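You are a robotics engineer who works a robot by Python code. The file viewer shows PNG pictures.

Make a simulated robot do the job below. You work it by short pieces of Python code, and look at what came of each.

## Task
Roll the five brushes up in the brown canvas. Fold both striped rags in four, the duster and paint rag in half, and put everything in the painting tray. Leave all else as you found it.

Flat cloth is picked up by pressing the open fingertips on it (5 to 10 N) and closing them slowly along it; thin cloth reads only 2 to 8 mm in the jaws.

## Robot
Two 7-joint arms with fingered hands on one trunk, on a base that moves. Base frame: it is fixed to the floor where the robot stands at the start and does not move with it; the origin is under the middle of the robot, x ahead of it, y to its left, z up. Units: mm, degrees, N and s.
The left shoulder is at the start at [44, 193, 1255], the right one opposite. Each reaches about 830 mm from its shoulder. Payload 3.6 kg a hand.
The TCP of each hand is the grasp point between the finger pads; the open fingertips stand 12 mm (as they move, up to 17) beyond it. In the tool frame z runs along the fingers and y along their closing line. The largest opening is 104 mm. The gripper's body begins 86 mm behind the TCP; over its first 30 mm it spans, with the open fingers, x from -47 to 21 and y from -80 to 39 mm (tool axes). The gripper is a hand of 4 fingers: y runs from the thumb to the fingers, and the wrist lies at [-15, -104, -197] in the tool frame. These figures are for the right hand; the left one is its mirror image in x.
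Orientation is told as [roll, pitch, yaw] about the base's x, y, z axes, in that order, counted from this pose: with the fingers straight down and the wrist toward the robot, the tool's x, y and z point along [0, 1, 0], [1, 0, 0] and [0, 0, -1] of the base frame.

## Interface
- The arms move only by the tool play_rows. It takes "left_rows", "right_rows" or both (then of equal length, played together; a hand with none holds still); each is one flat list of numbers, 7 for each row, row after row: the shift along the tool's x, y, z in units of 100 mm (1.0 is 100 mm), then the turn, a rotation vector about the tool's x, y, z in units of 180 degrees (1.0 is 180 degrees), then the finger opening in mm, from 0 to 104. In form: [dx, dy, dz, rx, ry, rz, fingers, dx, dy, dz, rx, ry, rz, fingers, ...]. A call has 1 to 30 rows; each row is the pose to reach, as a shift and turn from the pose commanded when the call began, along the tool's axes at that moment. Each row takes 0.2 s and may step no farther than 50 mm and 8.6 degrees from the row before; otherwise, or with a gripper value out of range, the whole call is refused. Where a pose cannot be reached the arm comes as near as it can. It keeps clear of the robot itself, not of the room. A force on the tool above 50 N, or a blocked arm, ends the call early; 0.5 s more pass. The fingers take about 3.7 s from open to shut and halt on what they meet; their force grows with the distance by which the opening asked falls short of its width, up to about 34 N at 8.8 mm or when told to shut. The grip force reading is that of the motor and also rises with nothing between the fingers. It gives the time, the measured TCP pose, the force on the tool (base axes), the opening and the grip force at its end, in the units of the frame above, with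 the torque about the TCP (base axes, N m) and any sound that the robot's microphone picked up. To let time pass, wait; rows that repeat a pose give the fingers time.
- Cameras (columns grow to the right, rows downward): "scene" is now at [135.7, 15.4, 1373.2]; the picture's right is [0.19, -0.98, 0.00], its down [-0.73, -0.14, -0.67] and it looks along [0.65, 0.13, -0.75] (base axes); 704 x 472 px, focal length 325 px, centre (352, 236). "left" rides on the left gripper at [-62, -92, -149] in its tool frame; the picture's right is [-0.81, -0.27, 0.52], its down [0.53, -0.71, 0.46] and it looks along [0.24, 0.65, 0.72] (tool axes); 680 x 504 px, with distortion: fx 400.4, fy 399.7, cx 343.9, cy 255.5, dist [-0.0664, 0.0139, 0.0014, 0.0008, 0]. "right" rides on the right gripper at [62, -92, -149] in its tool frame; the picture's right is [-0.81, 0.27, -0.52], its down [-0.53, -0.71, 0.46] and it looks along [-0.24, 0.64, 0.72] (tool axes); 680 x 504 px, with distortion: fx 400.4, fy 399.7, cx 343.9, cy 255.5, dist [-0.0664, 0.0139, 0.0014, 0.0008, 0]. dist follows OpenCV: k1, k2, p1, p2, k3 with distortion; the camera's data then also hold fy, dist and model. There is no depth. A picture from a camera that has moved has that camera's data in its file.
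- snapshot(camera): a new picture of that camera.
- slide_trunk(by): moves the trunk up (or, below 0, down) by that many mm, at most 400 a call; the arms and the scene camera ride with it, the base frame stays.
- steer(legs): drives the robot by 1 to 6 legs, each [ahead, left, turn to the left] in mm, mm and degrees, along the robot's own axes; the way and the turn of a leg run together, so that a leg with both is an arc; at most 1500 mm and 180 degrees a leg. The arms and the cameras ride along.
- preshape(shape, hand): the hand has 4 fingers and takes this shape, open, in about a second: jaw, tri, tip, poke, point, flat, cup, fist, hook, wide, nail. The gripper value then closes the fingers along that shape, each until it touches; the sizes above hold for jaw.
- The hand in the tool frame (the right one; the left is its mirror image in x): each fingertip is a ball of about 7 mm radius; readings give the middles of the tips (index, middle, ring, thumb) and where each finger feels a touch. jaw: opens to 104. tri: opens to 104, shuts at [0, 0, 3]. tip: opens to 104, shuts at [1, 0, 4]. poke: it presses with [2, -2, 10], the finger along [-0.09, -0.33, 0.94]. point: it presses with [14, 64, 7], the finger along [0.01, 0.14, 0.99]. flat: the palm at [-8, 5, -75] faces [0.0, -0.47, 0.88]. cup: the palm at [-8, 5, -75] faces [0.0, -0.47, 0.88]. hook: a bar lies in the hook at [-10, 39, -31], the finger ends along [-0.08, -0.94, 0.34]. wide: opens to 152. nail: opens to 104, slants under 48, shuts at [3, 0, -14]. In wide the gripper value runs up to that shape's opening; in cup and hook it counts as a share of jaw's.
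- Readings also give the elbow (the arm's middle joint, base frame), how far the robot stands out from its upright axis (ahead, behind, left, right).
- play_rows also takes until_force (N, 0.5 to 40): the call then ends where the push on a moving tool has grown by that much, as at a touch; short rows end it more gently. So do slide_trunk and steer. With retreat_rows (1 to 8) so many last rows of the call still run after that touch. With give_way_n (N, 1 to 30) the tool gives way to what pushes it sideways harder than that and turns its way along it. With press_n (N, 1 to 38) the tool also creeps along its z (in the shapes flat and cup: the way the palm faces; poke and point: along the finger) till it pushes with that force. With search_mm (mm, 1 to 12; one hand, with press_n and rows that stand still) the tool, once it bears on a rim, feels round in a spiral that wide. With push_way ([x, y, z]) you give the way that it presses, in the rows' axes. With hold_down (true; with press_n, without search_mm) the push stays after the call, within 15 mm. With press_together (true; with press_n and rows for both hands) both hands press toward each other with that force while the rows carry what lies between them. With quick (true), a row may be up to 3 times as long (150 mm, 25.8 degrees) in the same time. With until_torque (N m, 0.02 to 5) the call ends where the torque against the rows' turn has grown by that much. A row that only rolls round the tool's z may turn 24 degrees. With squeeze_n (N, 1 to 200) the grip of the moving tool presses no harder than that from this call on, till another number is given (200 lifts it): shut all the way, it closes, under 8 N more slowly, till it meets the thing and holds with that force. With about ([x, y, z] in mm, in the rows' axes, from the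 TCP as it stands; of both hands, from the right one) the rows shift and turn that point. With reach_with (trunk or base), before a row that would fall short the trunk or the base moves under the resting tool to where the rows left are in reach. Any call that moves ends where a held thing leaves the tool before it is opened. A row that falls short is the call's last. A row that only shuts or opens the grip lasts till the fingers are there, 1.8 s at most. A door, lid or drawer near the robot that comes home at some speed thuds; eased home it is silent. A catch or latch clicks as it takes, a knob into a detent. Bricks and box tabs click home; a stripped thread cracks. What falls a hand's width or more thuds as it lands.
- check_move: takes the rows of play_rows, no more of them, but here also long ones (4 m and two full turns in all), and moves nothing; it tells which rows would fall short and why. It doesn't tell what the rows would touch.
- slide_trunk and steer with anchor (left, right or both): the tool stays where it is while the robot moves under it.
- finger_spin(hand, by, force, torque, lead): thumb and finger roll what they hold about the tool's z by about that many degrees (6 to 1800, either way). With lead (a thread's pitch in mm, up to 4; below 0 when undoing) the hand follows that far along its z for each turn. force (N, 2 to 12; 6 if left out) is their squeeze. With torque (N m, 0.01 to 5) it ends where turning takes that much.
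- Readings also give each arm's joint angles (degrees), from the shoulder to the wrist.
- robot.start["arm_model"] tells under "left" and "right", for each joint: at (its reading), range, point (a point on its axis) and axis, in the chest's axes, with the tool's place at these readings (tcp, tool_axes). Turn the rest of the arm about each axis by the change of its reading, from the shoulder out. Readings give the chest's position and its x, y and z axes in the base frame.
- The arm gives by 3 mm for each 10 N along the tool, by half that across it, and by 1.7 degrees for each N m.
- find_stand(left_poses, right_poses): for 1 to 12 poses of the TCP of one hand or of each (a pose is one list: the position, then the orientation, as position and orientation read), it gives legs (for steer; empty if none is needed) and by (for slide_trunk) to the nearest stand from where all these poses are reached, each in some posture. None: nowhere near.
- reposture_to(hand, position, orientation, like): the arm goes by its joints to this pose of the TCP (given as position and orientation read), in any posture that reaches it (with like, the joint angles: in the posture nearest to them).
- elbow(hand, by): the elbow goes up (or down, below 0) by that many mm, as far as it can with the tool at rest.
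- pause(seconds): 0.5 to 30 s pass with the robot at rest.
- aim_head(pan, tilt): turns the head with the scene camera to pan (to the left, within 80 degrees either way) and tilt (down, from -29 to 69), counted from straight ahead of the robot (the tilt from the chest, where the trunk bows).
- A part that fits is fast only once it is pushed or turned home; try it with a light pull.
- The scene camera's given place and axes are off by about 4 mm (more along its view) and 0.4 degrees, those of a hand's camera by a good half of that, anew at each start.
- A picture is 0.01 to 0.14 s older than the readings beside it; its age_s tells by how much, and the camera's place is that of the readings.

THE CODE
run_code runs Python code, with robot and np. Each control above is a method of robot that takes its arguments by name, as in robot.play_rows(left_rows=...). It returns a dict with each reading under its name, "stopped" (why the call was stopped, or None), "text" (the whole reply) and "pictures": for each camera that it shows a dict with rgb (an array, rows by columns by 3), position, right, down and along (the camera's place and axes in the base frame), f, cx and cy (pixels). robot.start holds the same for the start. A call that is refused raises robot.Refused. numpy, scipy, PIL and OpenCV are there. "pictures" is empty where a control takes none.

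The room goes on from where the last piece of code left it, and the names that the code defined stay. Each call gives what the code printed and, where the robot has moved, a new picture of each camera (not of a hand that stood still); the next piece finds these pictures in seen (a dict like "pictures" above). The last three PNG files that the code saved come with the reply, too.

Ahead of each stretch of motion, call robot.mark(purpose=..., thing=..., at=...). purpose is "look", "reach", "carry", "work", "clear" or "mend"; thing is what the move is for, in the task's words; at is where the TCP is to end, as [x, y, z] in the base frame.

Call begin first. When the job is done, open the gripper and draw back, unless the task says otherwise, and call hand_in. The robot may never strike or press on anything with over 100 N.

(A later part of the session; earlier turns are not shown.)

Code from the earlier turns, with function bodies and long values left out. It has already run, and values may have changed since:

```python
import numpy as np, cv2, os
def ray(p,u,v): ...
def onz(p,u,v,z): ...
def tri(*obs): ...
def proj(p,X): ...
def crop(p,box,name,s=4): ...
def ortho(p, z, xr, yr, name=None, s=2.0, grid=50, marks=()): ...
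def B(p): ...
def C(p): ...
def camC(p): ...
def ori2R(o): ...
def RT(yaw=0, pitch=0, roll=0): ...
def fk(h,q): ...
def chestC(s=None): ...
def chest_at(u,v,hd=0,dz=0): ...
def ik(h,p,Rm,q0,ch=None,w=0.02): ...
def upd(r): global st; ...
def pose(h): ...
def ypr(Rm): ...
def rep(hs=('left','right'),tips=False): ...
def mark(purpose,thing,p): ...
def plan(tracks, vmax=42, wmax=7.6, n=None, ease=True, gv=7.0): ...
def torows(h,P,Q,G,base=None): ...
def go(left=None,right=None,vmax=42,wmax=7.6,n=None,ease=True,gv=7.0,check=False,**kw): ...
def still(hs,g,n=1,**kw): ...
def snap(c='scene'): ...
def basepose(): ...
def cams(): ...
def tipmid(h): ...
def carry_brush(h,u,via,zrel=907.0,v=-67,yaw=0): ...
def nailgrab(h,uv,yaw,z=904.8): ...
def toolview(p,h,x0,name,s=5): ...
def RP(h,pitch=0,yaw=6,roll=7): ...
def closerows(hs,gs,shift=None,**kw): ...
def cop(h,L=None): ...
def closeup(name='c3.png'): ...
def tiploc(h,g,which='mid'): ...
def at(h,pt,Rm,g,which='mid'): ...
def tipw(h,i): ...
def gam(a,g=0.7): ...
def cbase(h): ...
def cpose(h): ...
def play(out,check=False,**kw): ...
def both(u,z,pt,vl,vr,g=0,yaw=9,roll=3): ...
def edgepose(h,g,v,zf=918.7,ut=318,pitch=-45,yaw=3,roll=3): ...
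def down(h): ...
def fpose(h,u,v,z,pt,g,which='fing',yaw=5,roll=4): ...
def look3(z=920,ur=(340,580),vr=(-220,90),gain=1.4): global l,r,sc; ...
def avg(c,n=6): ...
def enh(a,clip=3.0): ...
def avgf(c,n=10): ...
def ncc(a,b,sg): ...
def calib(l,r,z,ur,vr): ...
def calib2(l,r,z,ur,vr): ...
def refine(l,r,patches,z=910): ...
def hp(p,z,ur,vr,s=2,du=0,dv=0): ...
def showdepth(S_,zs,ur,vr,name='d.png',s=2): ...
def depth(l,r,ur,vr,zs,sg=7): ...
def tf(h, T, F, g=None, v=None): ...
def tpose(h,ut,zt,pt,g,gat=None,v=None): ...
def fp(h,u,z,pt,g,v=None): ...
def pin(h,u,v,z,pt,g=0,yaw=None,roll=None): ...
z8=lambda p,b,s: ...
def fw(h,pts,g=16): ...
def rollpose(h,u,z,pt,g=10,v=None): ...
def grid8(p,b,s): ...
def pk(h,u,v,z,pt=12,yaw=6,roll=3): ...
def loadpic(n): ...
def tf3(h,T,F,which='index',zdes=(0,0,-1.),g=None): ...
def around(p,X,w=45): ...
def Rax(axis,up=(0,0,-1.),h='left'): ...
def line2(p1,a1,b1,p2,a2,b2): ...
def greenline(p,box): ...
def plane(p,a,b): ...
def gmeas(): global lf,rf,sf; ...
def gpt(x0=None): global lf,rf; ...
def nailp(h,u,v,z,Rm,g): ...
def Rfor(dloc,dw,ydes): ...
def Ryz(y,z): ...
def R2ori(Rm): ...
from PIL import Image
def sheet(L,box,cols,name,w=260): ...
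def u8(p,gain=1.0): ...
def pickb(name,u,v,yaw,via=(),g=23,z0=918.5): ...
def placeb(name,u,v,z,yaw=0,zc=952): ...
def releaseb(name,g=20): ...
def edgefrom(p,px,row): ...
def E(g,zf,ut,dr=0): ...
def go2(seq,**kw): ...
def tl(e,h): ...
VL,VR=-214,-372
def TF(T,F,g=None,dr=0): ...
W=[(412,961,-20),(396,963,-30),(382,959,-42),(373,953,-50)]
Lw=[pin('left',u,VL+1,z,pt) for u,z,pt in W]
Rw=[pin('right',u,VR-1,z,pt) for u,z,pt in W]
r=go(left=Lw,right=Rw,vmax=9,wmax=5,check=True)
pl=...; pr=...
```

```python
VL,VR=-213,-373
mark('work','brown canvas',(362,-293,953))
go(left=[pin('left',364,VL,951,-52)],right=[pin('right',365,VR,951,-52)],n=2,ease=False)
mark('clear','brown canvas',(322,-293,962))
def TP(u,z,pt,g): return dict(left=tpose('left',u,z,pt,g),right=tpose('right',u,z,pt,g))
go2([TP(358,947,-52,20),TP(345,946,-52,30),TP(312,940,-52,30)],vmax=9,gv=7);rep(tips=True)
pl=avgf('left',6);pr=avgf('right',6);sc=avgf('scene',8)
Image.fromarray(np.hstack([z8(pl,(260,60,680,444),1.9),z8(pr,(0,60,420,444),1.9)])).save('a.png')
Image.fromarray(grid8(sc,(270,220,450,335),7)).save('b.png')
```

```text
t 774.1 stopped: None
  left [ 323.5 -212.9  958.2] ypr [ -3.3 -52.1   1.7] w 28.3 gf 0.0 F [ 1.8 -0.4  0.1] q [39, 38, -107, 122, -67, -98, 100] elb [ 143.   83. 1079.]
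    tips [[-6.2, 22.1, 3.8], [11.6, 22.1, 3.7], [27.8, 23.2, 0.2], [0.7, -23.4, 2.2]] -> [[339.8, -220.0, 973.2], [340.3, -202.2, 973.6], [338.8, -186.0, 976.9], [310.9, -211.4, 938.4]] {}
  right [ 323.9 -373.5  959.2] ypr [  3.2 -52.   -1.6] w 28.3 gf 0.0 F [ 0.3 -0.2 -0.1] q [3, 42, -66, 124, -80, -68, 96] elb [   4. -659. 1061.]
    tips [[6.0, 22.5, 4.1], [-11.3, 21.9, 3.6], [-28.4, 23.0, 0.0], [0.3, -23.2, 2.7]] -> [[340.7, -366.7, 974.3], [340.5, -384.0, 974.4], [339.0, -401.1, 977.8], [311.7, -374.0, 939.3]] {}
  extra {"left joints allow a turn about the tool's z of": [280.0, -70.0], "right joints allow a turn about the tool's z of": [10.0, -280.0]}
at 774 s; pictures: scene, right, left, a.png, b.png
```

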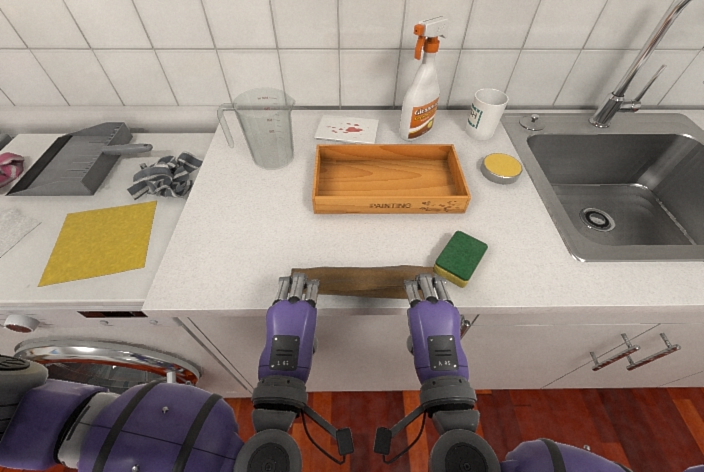

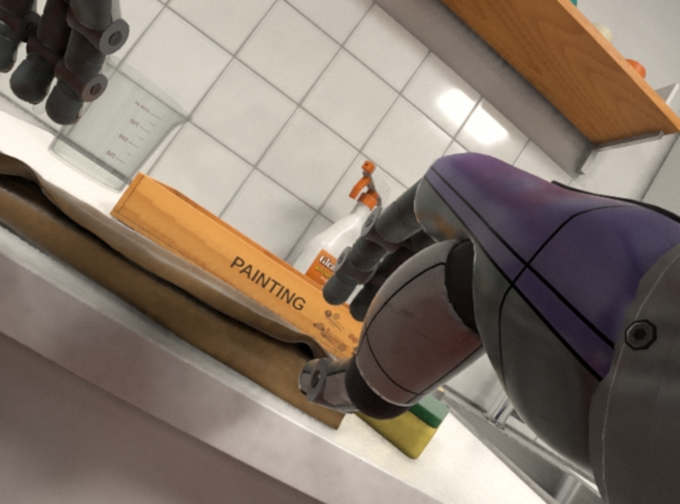

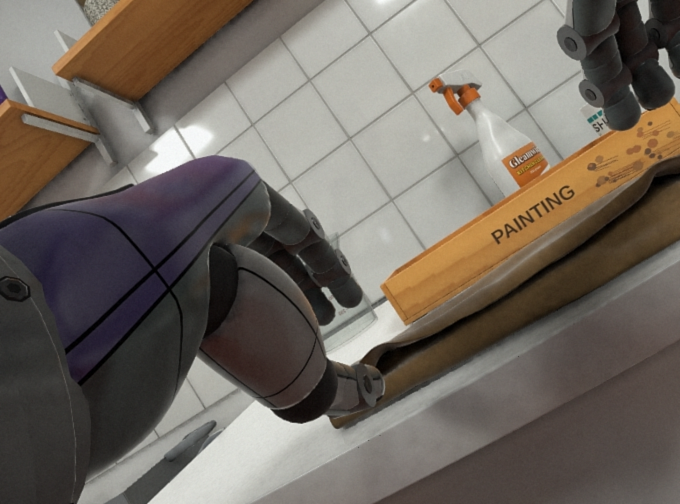

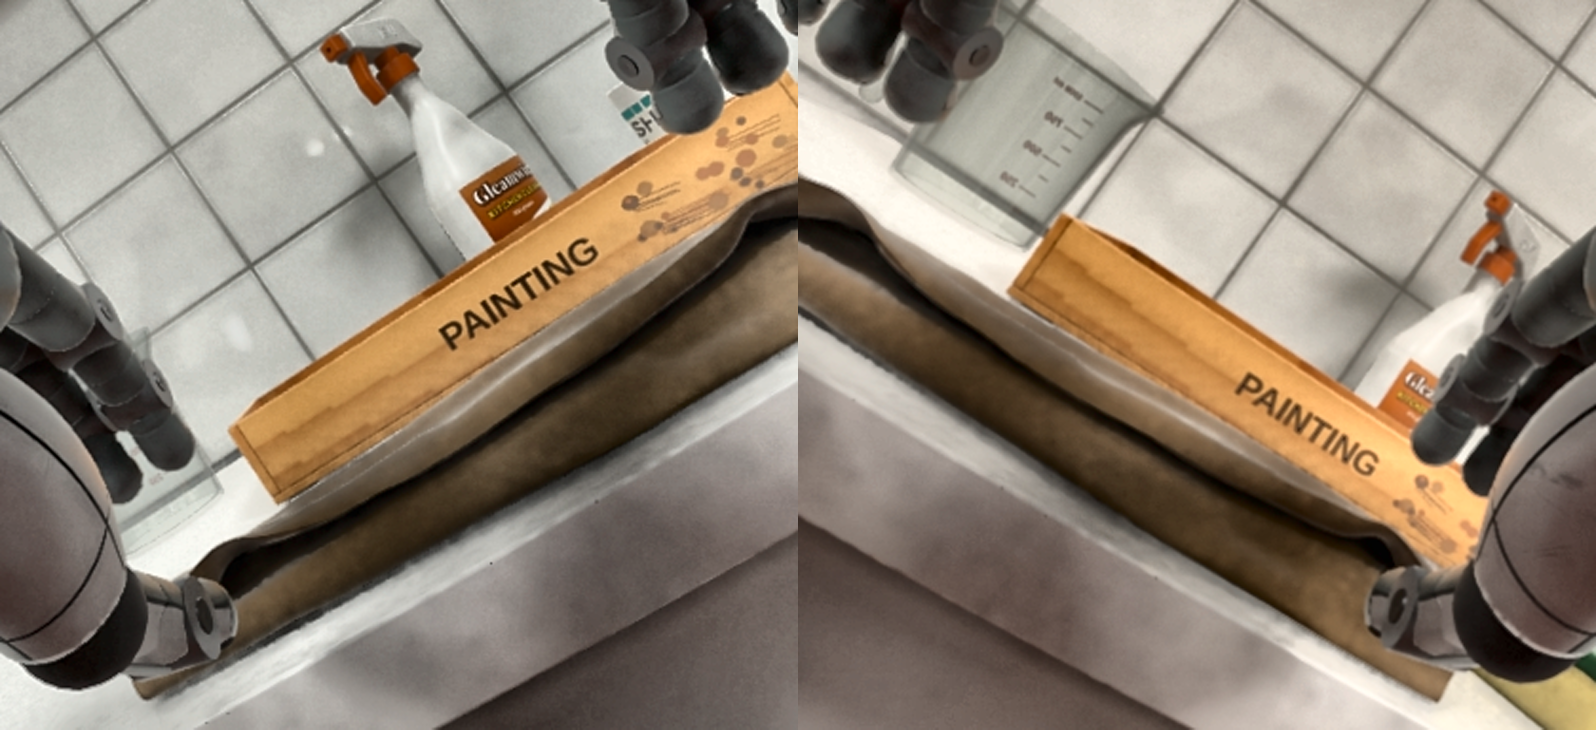

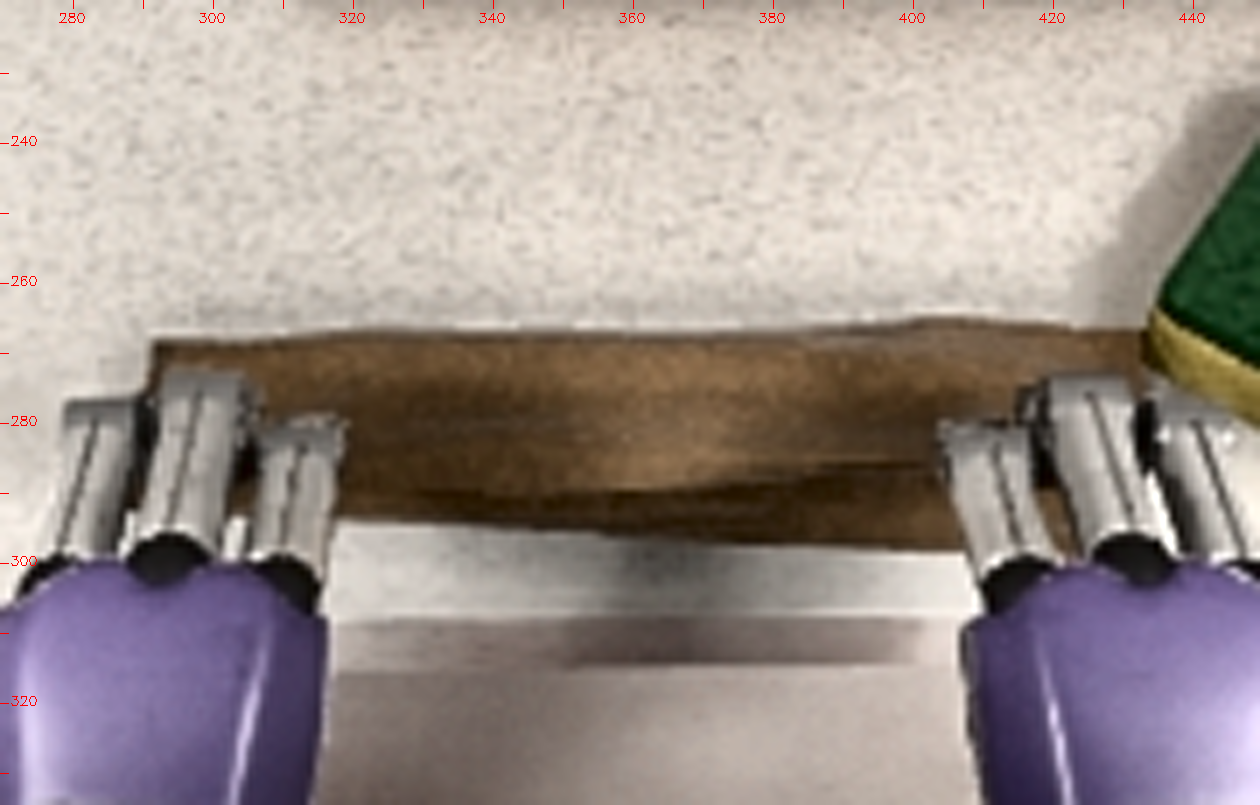

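```python
VL,VR=-212,-368
Lw=[pin('left',350,VL,985,-36,34),pin('left',398,VL,992,-5,40),pin('left',418,VL,975,20,40)]
Rw=[pin('right',350,VR,985,-36,34),pin('right',398,VR,992,-5,40),pin('right',418,VR,975,20,40)]
r=go(left=Lw,right=Rw,vmax=20,check=True)
if 'every row' in r['text']:
    mark('reach','brown canvas',(419,-290,978))
    go(left=Lw,right=Rw,vmax=20);rep(tips=True)
    pl=avgf('left',10);pr=avgf('right',10);sc=avgf('scene',10)
    Image.fromarray(grid8(sc,(270,220,450,335),7)).save('b.png')
    a=ortho(u8(pl,1.7),936,(320,440),(-440,-140),'o.png',s=4.5,grid=20);b=ortho(u8(pr,1.5),936,(320,440),(-440,-140),'o.png',s=4.5,grid=20)
    Image.fromarray(np.vstack([a,b])).save('o.png')
```

```text
11 rows; every row is in reach
left fingertips at the last pose, as now bent (base frame): [[484.0, -75.0, 967.0], [479.0, -59.0, 966.0], [477.0, -42.0, 969.0], [442.0, -80.0, 983.0]]
right fingertips at the last pose, as now bent (base frame): [[528.0, -211.0, 967.0], [533.0, -227.0, 966.0], [541.0, -242.0, 969.0], [490.0, -231.0, 983.0]]
t 776.8 stopped: None
  left [ 419.3 -212.6  978.2] ypr [-2.5 20.1 -2.1] w 38.5 gf 0.1 F [ 0.1 -0.7  0.4] q [66, 33, -70, 106, 50, -89, 64] elb [ 252.   64. 1172.]
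    tips [[-6.5, 26.8, 4.0], [11.4, 27.9, 3.6], [28.4, 27.7, -0.1], [0.1, -27.5, 3.2]] -> [[442.9, -220.3, 965.5], [444.6, -202.5, 964.8], [446.2, -185.4, 967.8], [392.4, -211.5, 984.6]] {}
  right [ 419.4 -368.   978. ] ypr [ 1.8 20.1  1.6] w 38.5 gf 0.0 F [ 0.  -0.2  0.4] q [44, 24, -39, 108, 32, -104, 44] elb [ 202. -578. 1085.]
    tips [[5.6, 26.9, 4.0], [-11.4, 26.9, 4.0], [-28.3, 27.2, 0.1], [0.5, -27.3, 2.8]] -> [[443.1, -361.6, 965.1], [443.5, -378.6, 964.7], [445.5, -395.5, 967.8], [392.8, -368.3, 984.8]] {}
  extra {"left joints allow a turn about the tool's z of": [140.0, -130.0], "right joints allow a turn about the tool's z of": [140.0, -140.0]}
at 777 s; pictures: scene, right, left, b.png, o.png
```

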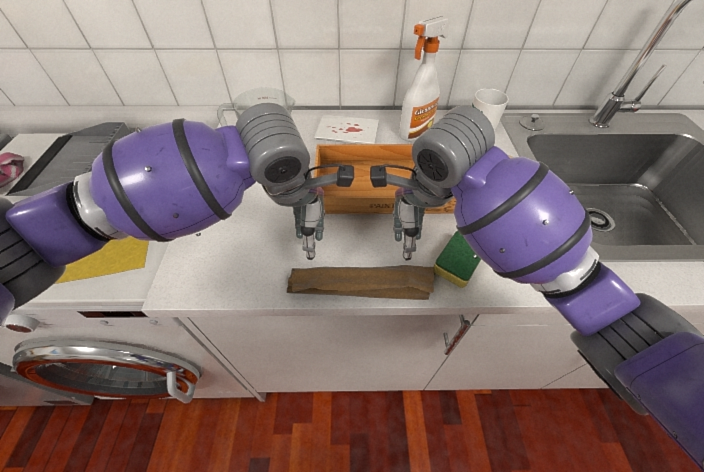

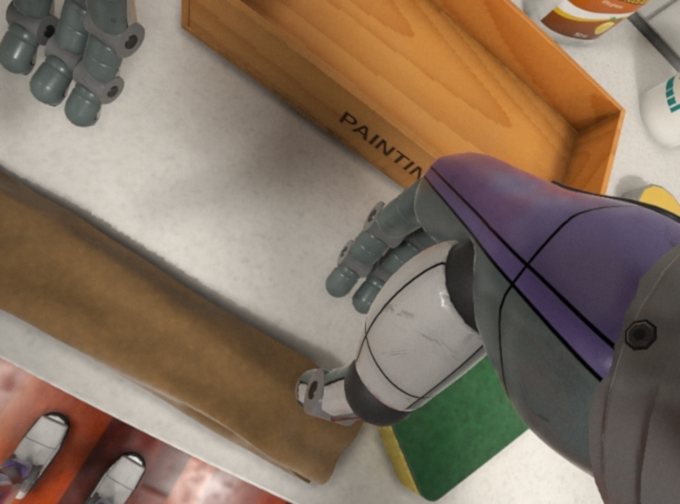

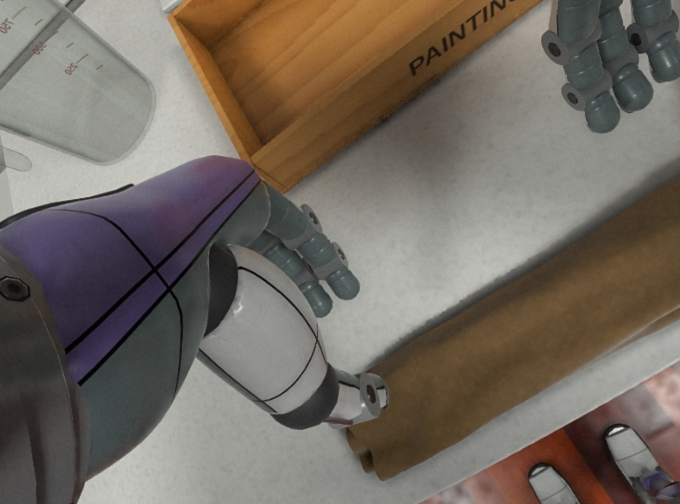

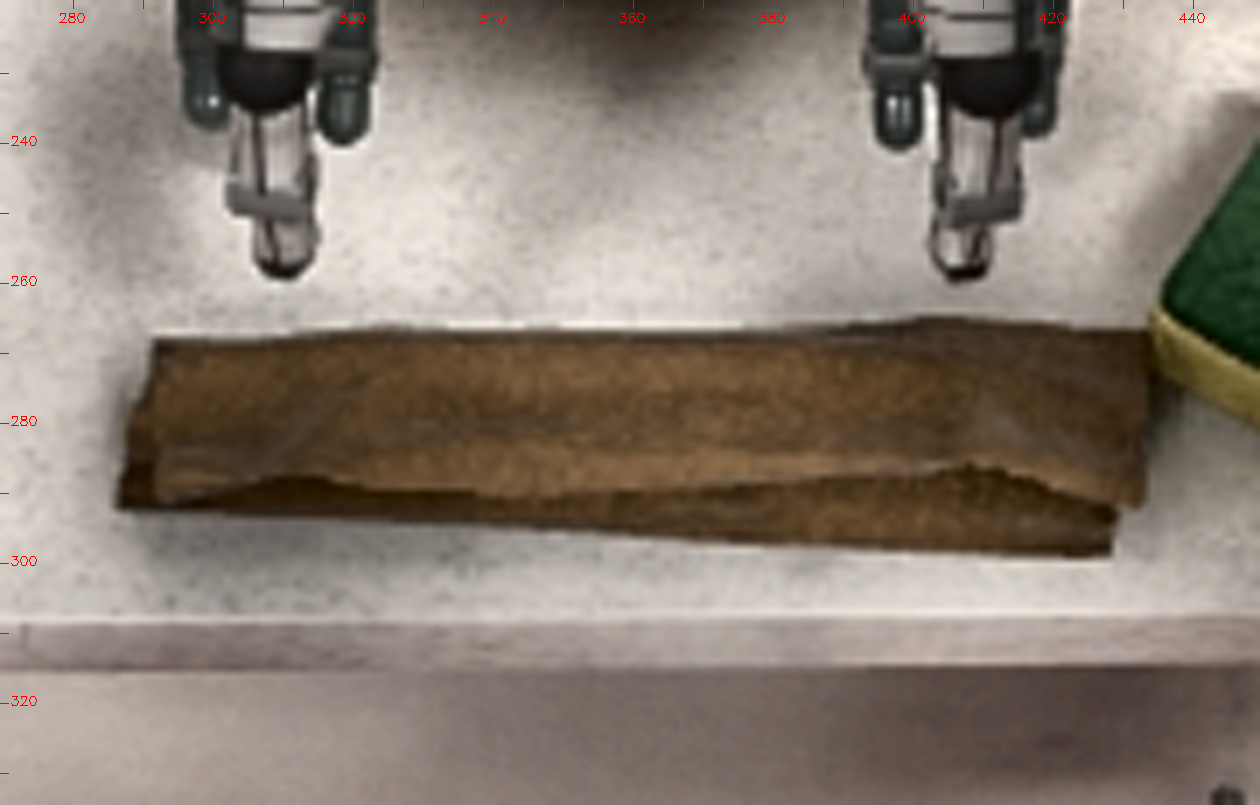

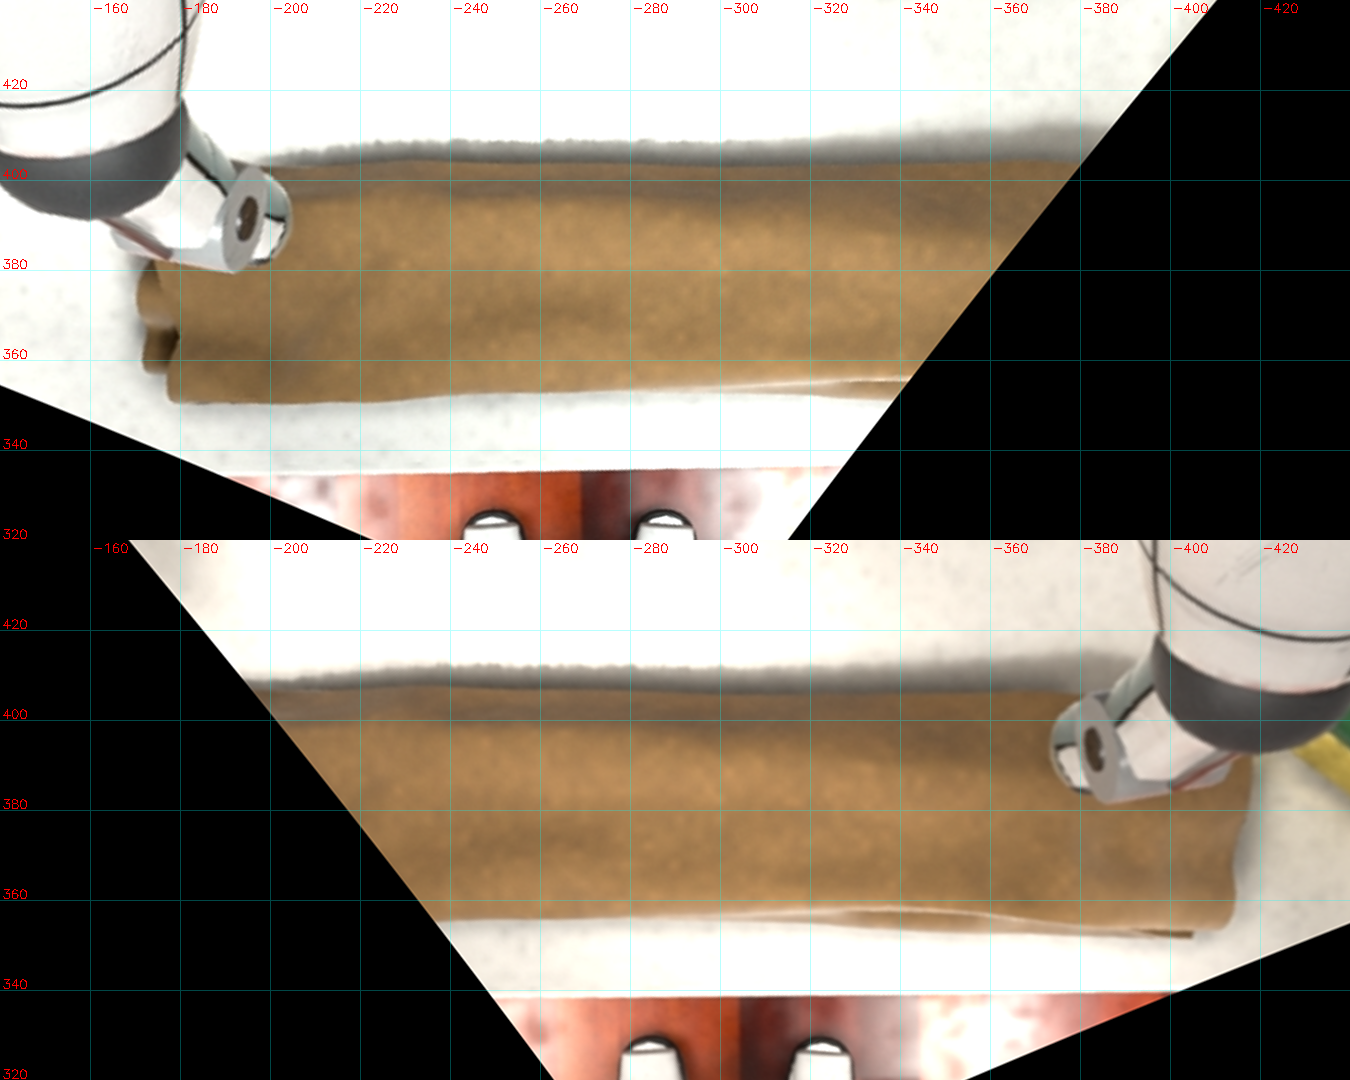

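```python
def zs(p,b,s,lo=None,hi=None):
    a=p['rgb'][b[1]:b[3],b[0]:b[2]].astype(np.float32)
    lo=np.percentile(a,1) if lo is None else lo;hi=np.percentile(a,60) if hi is None else hi
    a=np.clip((a-lo)/(hi-lo),0,1)*255
    return cv2.resize(a.astype(np.uint8),None,fx=s,fy=s,interpolation=cv2.INTER_CUBIC)
A=zs(pl,(330,280,580,500),3.2,20,130);Bq=zs(pr,(140,280,390,500),3.2,25,150)
Image.fromarray(np.hstack([A,Bq])).save('a.png')
print(pl['position'],pr['position'])
for z in (925,935,945): print(z,onz(sc,360,266.8,z).round(1),onz(sc,360,290,z).round(1),onz(sc,408,265,z).round(1))
```

```text
[ 380.75150551 -267.3153588  1151.4       ] [ 382.42811193 -311.72750793 1151.3       ]
925 [ 406.9 -291.4  925. ] [ 359.7 -290.6  925. ] [ 410.7 -378.8  925. ]
935 [ 400.5 -291.1  935. ] [ 354.2 -290.4  935. ] [ 404.2 -376.7  935. ]
945 [ 394.1 -290.8  945. ] [ 348.8 -290.1  945. ] [ 397.8 -374.7  945. ]
at 777 s; pictures: a.png
```

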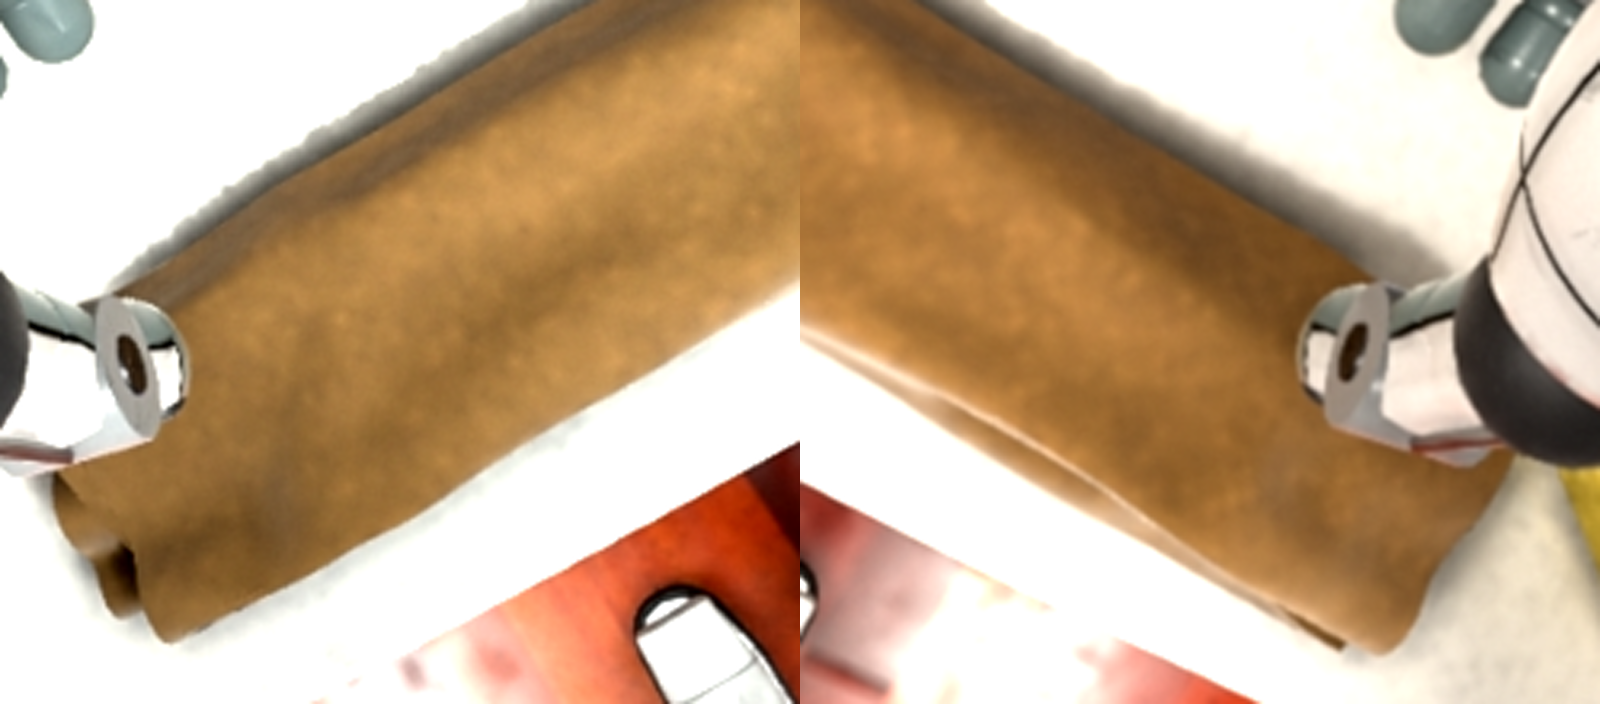

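```python
def FP(u,z,pt,g,dr=0,dz=0): return dict(left=fp('left',u,z,pt,g),right=fp('right',u+dr,z+dz,pt,g))
seq=[FP(432,935,36,40),FP(420,919.5,42,40),FP(408,919.5,42,40),FP(405,931,42,36),FP(399,943,42,30)]
r=go2(seq,vmax=8,check=True)
if 'every row' in r['text']:
    mark('work','brown canvas',(385,-290,960))
    go2(seq[:2],vmax=14);go2(seq[2:],vmax=5,ease=False);rep(tips=True)
    pl=avgf('left',6);pr=avgf('right',6);sc=avgf('scene',6)
    Image.fromarray(grid8(sc,(270,220,450,335),7)).save('b.png')
    Image.fromarray(np.hstack([z8(pl,(260,120,680,504),1.9),z8(pr,(0,120,420,504),1.9)])).save('a.png')
```

```text
11 rows; every row is in reach
left fingertips at the last pose, as now bent (base frame): [[450.0, -86.0, 940.0], [445.0, -69.0, 939.0], [443.0, -52.0, 941.0], [409.0, -90.0, 977.0]]
right fingertips at the last pose, as now bent (base frame): [[494.0, -222.0, 940.0], [499.0, -238.0, 939.0], [507.0, -253.0, 941.0], [459.0, -241.0, 976.0]]
t 780.0 stopped: None
  left [ 385.4 -211.9  960.7] ypr [-2.9 42.  -2.9] w 28.7 gf 0.1 F [0.3 0.1 0.1] q [66, 28, -69, 92, 68, -96, 57] elb [ 262.   38. 1165.]
    tips [[-5.3, 22.1, 4.1], [11.1, 22.6, 3.8], [27.3, 22.3, -0.6], [0.1, -21.1, 2.8]] -> [[399.0, -218.1, 943.1], [399.8, -201.7, 942.3], [402.8, -185.5, 945.2], [367.9, -211.1, 972.7]] {}
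  right [ 385.5 -367.6  961.7] ypr [ 2.6 42.2  2.8] w 29.0 gf 0.0 F [0.2 0.  0.3] q [57, 28, -55, 93, 60, -104, 51] elb [ 240. -593. 1133.]
    tips [[5.5, 22.3, 4.0], [-11.6, 21.2, 4.3], [-27.8, 22.4, -0.3], [-0.7, -21.7, 3.1]] -> [[399.2, -361.3, 944.0], [398.4, -378.4, 943.9], [402.6, -394.6, 945.9], [367.4, -369.0, 974.0]] {}
  extra {"left joints allow a turn about the tool's z of": [110.0, -80.0], "right joints allow a turn about the tool's z of": [80.0, -110.0]}
at 780 s; pictures: scene, right, left, b.png, a.png
```

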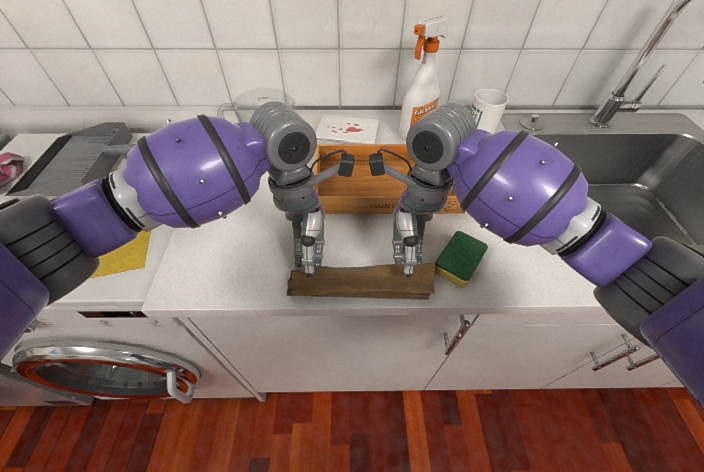

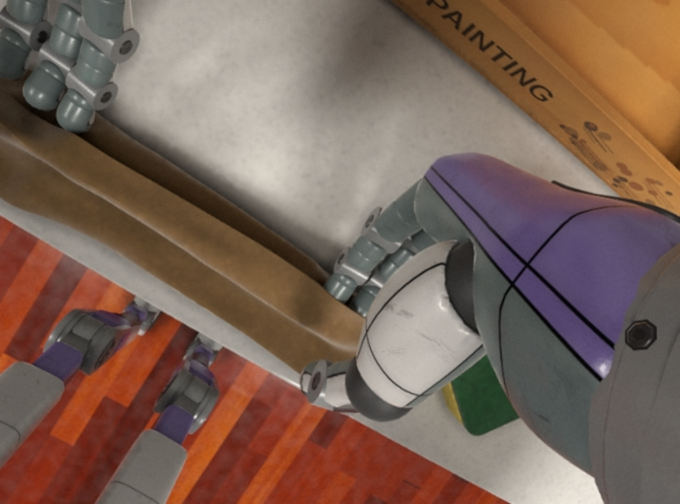

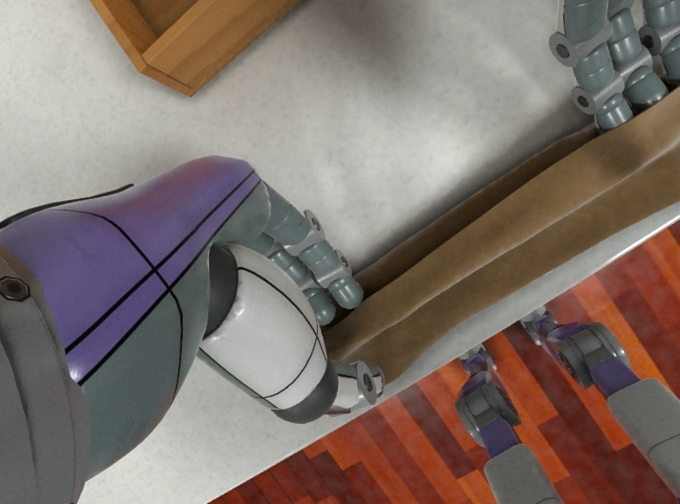

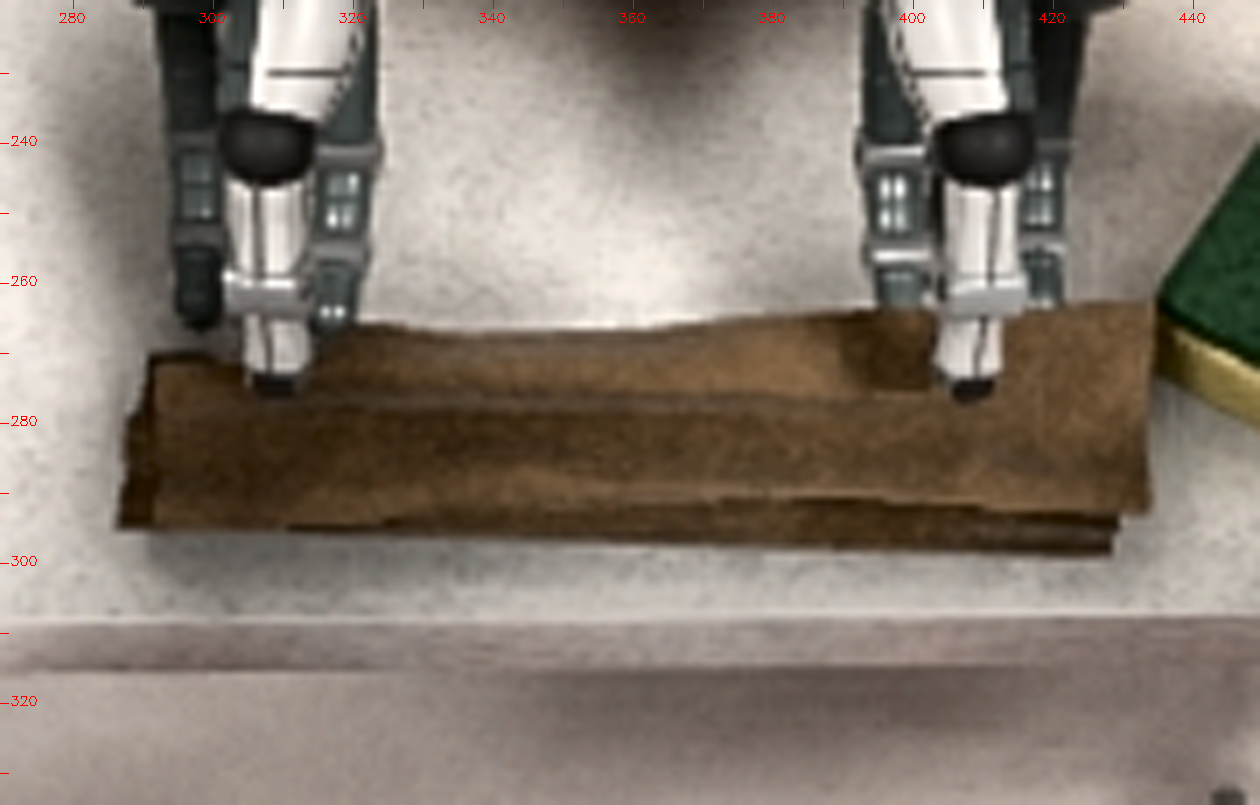

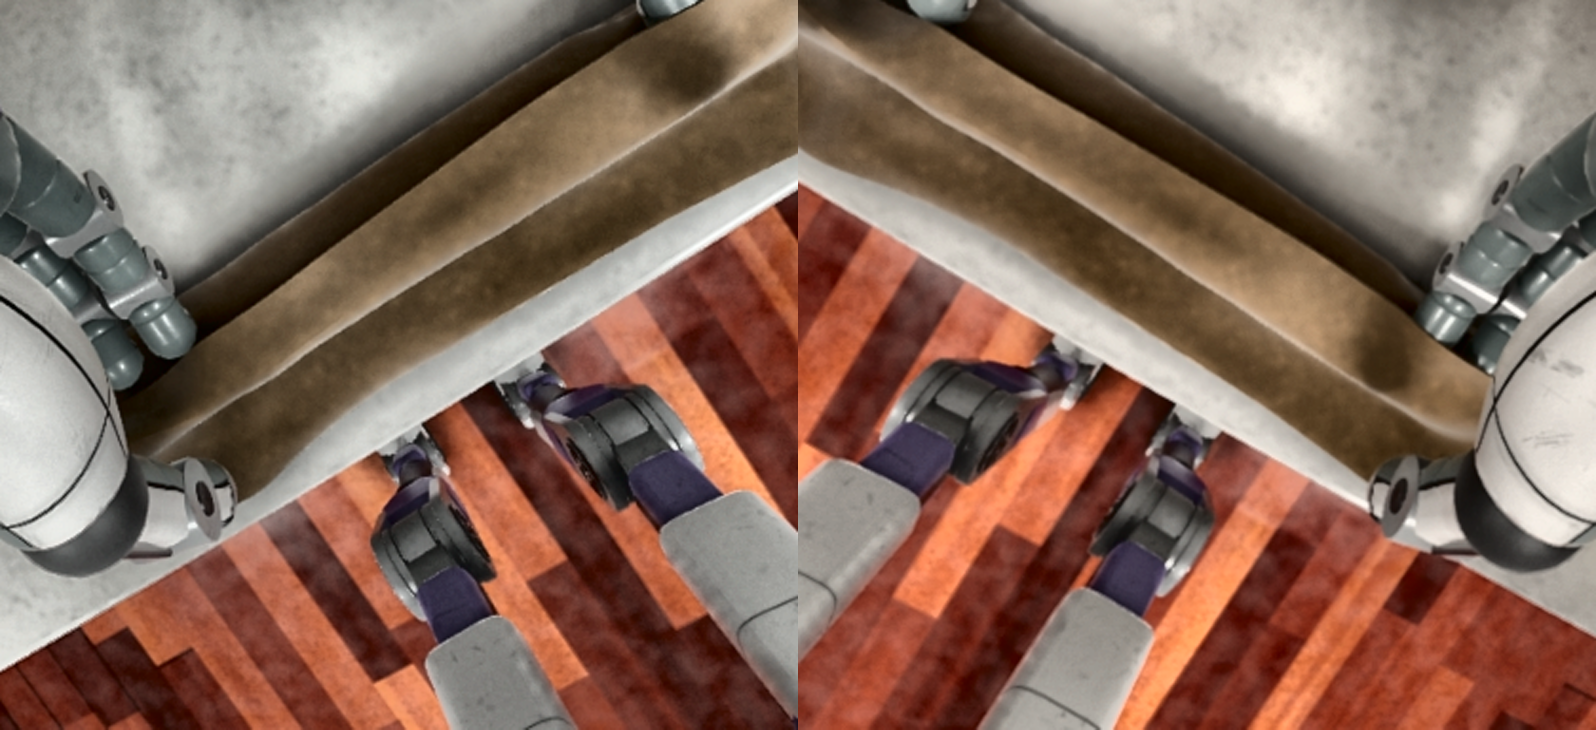

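```python
def edge3(p,px,rowfun,bias=4.0):
    # hand-camera ray against the head-camera's row curve
    o,d=ray(p,*px);best=None
    for t in np.arange(120,330,0.25):
        X=o+t*d;uv=proj(sc,X+[bias,0,0])[0];e=abs(uv[1]-rowfun(uv[0]))
        if best is None or e<best[0]: best=(e,X)
    return best[1].round(1),round(best[0],2)
rf=lambda c:np.interp(c,[292,322,335,360,380,400,433],[270,266,267.3,267,264.8,264,262.7])
for px in [(372,293),(420,262),(480,218),(540,174),(590,142)]: print('L',edge3(pl,px,rf))
for px in [(100,146),(160,182),(240,232),(310,280)]: print('R',edge3(pr,px,rf))
a=ortho(u8(pl,1.7),940,(320,440),(-440,-140),'o.png',s=4.5,grid=20);b=ortho(u8(pr,1.5),940,(320,440),(-440,-140),'o.png',s=4.5,grid=20)
Image.fromarray(np.vstack([a,b])).save('o.png');print(pl['position'],pr['position'])
```

```text
L (array([ 391. , -228.6,  945.9]), np.float64(0.0))
L (array([ 390.7, -255.8,  943.1]), np.float64(0.01))
L (array([ 392.4, -290.1,  941.1]), np.float64(0.01))
L (array([ 394.6, -322. ,  944.1]), np.float64(0.02))
L (array([ 394.5, -345.9,  946.4]), np.float64(0.02))
R (array([ 394.4, -232. ,  940.1]), np.float64(0.03))
R (array([ 395.2, -261.3,  936.2]), np.float64(0.0))
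R (array([ 396.3, -305.1,  937.9]), np.float64(0.01))
R (array([ 395.9, -345.7,  944.3]), np.float64(0.02))
[ 414.24660022 -267.61306808 1134.8       ] [ 416.26981169 -311.92589484 1136.3       ]
at 780 s; pictures: o.png
```

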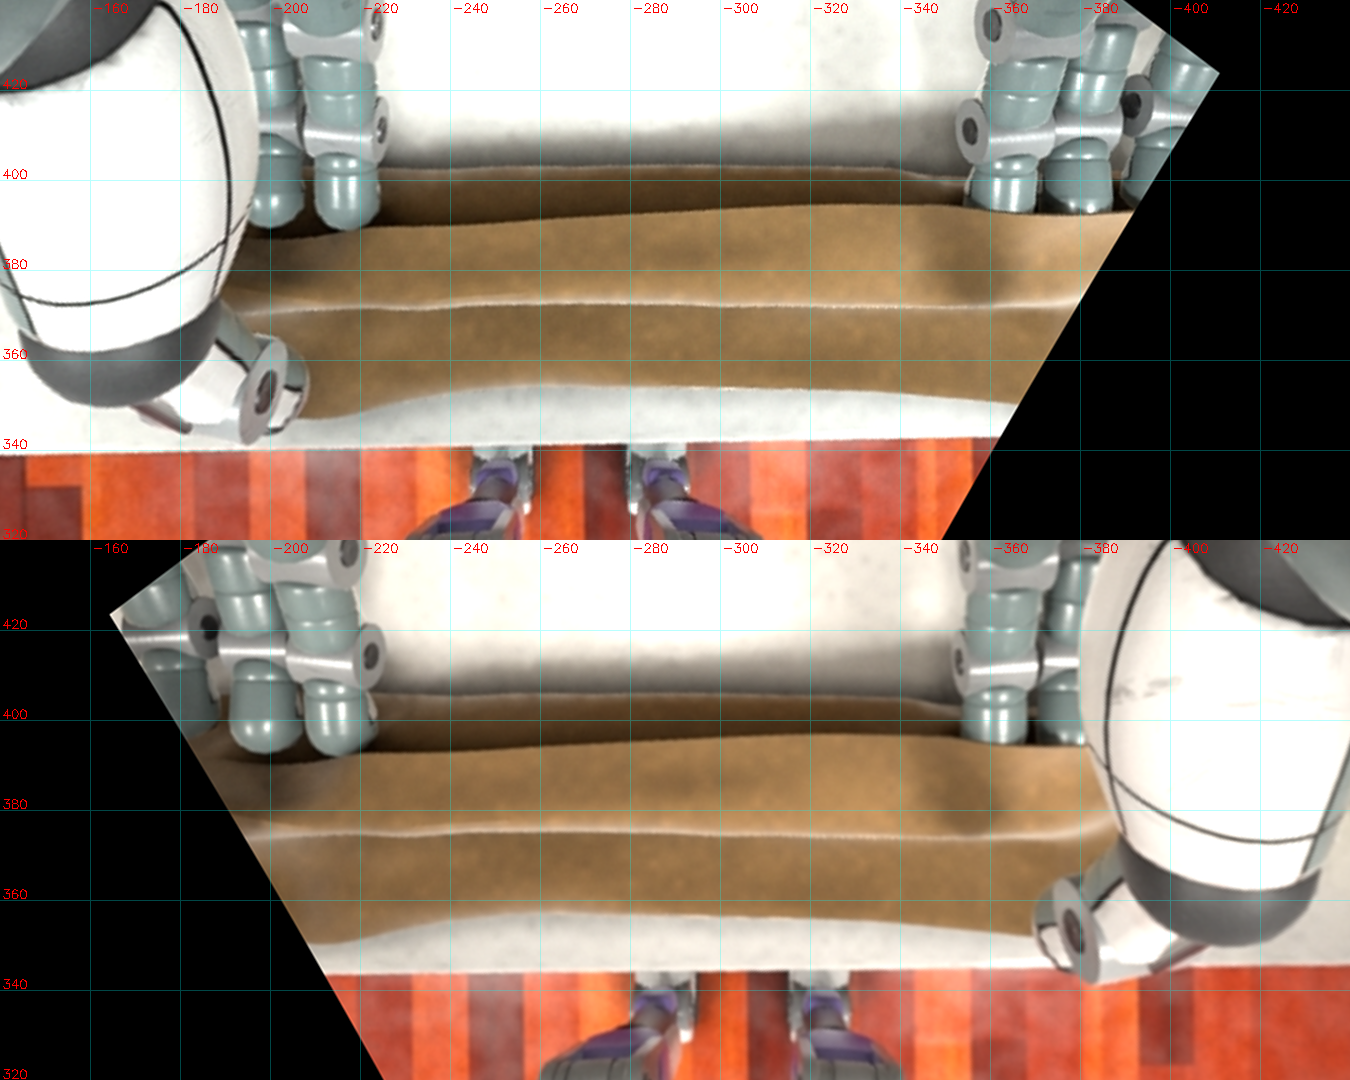

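```python
mark('work','brown canvas',(378,-368,978))
go(right=[fp('right',397,950,42,29),fp('right',391,960,42,29)],left=[fp('left',400,940,42,29),fp('left',399,939,42,29)],vmax=5,ease=False);rep(tips=True)
pl=avgf('left',6);pr=avgf('right',6);sc=avgf('scene',6)
Image.fromarray(grid8(sc,(270,220,450,335),7)).save('b.png')
a=ortho(u8(pl,1.7),945,(320,440),(-440,-140),'o.png',s=4.5,grid=20);b=ortho(u8(pr,1.5),945,(320,440),(-440,-140),'o.png',s=4.5,grid=20)
Image.fromarray(np.vstack([a,b])).save('o.png')
```

```text
t 781.4 stopped: None
  left [ 385.5 -211.8  956.2] ypr [-2.9 42.  -2.8] w 28.7 gf 0.1 F [ 0.2 -0.1  0.2] q [66, 28, -69, 91, 67, -96, 56] elb [ 262.   38. 1163.]
    tips [[-5.3, 22.1, 4.1], [11.2, 21.6, 3.7], [27.3, 22.3, -0.6], [0.4, -22.1, 3.1]] -> [[399.1, -218.0, 938.6], [399.3, -201.5, 938.6], [403.0, -185.4, 940.7], [367.1, -210.7, 968.7]] {}
  right [ 377.1 -368.1  977.1] ypr [ 2.6 42.1  2.8] w 29.7 gf 0.0 F [ 0.1 -0.3  0. ] q [61, 31, -60, 97, 65, -102, 55] elb [ 245. -607. 1151.]
    tips [[5.5, 22.3, 4.0], [-11.6, 21.2, 4.3], [-27.8, 22.4, -0.3], [-0.1, -23.6, 2.9]] -> [[390.9, -361.8, 959.4], [390.1, -378.9, 959.3], [394.3, -395.1, 961.3], [357.7, -368.9, 990.8]] {}
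  extra {"left joints allow a turn about the tool's z of": [110.0, -90.0], "right joints allow a turn about the tool's z of": [50.0, -110.0]}
at 781 s; pictures: scene, right, left, b.png, o.png
```

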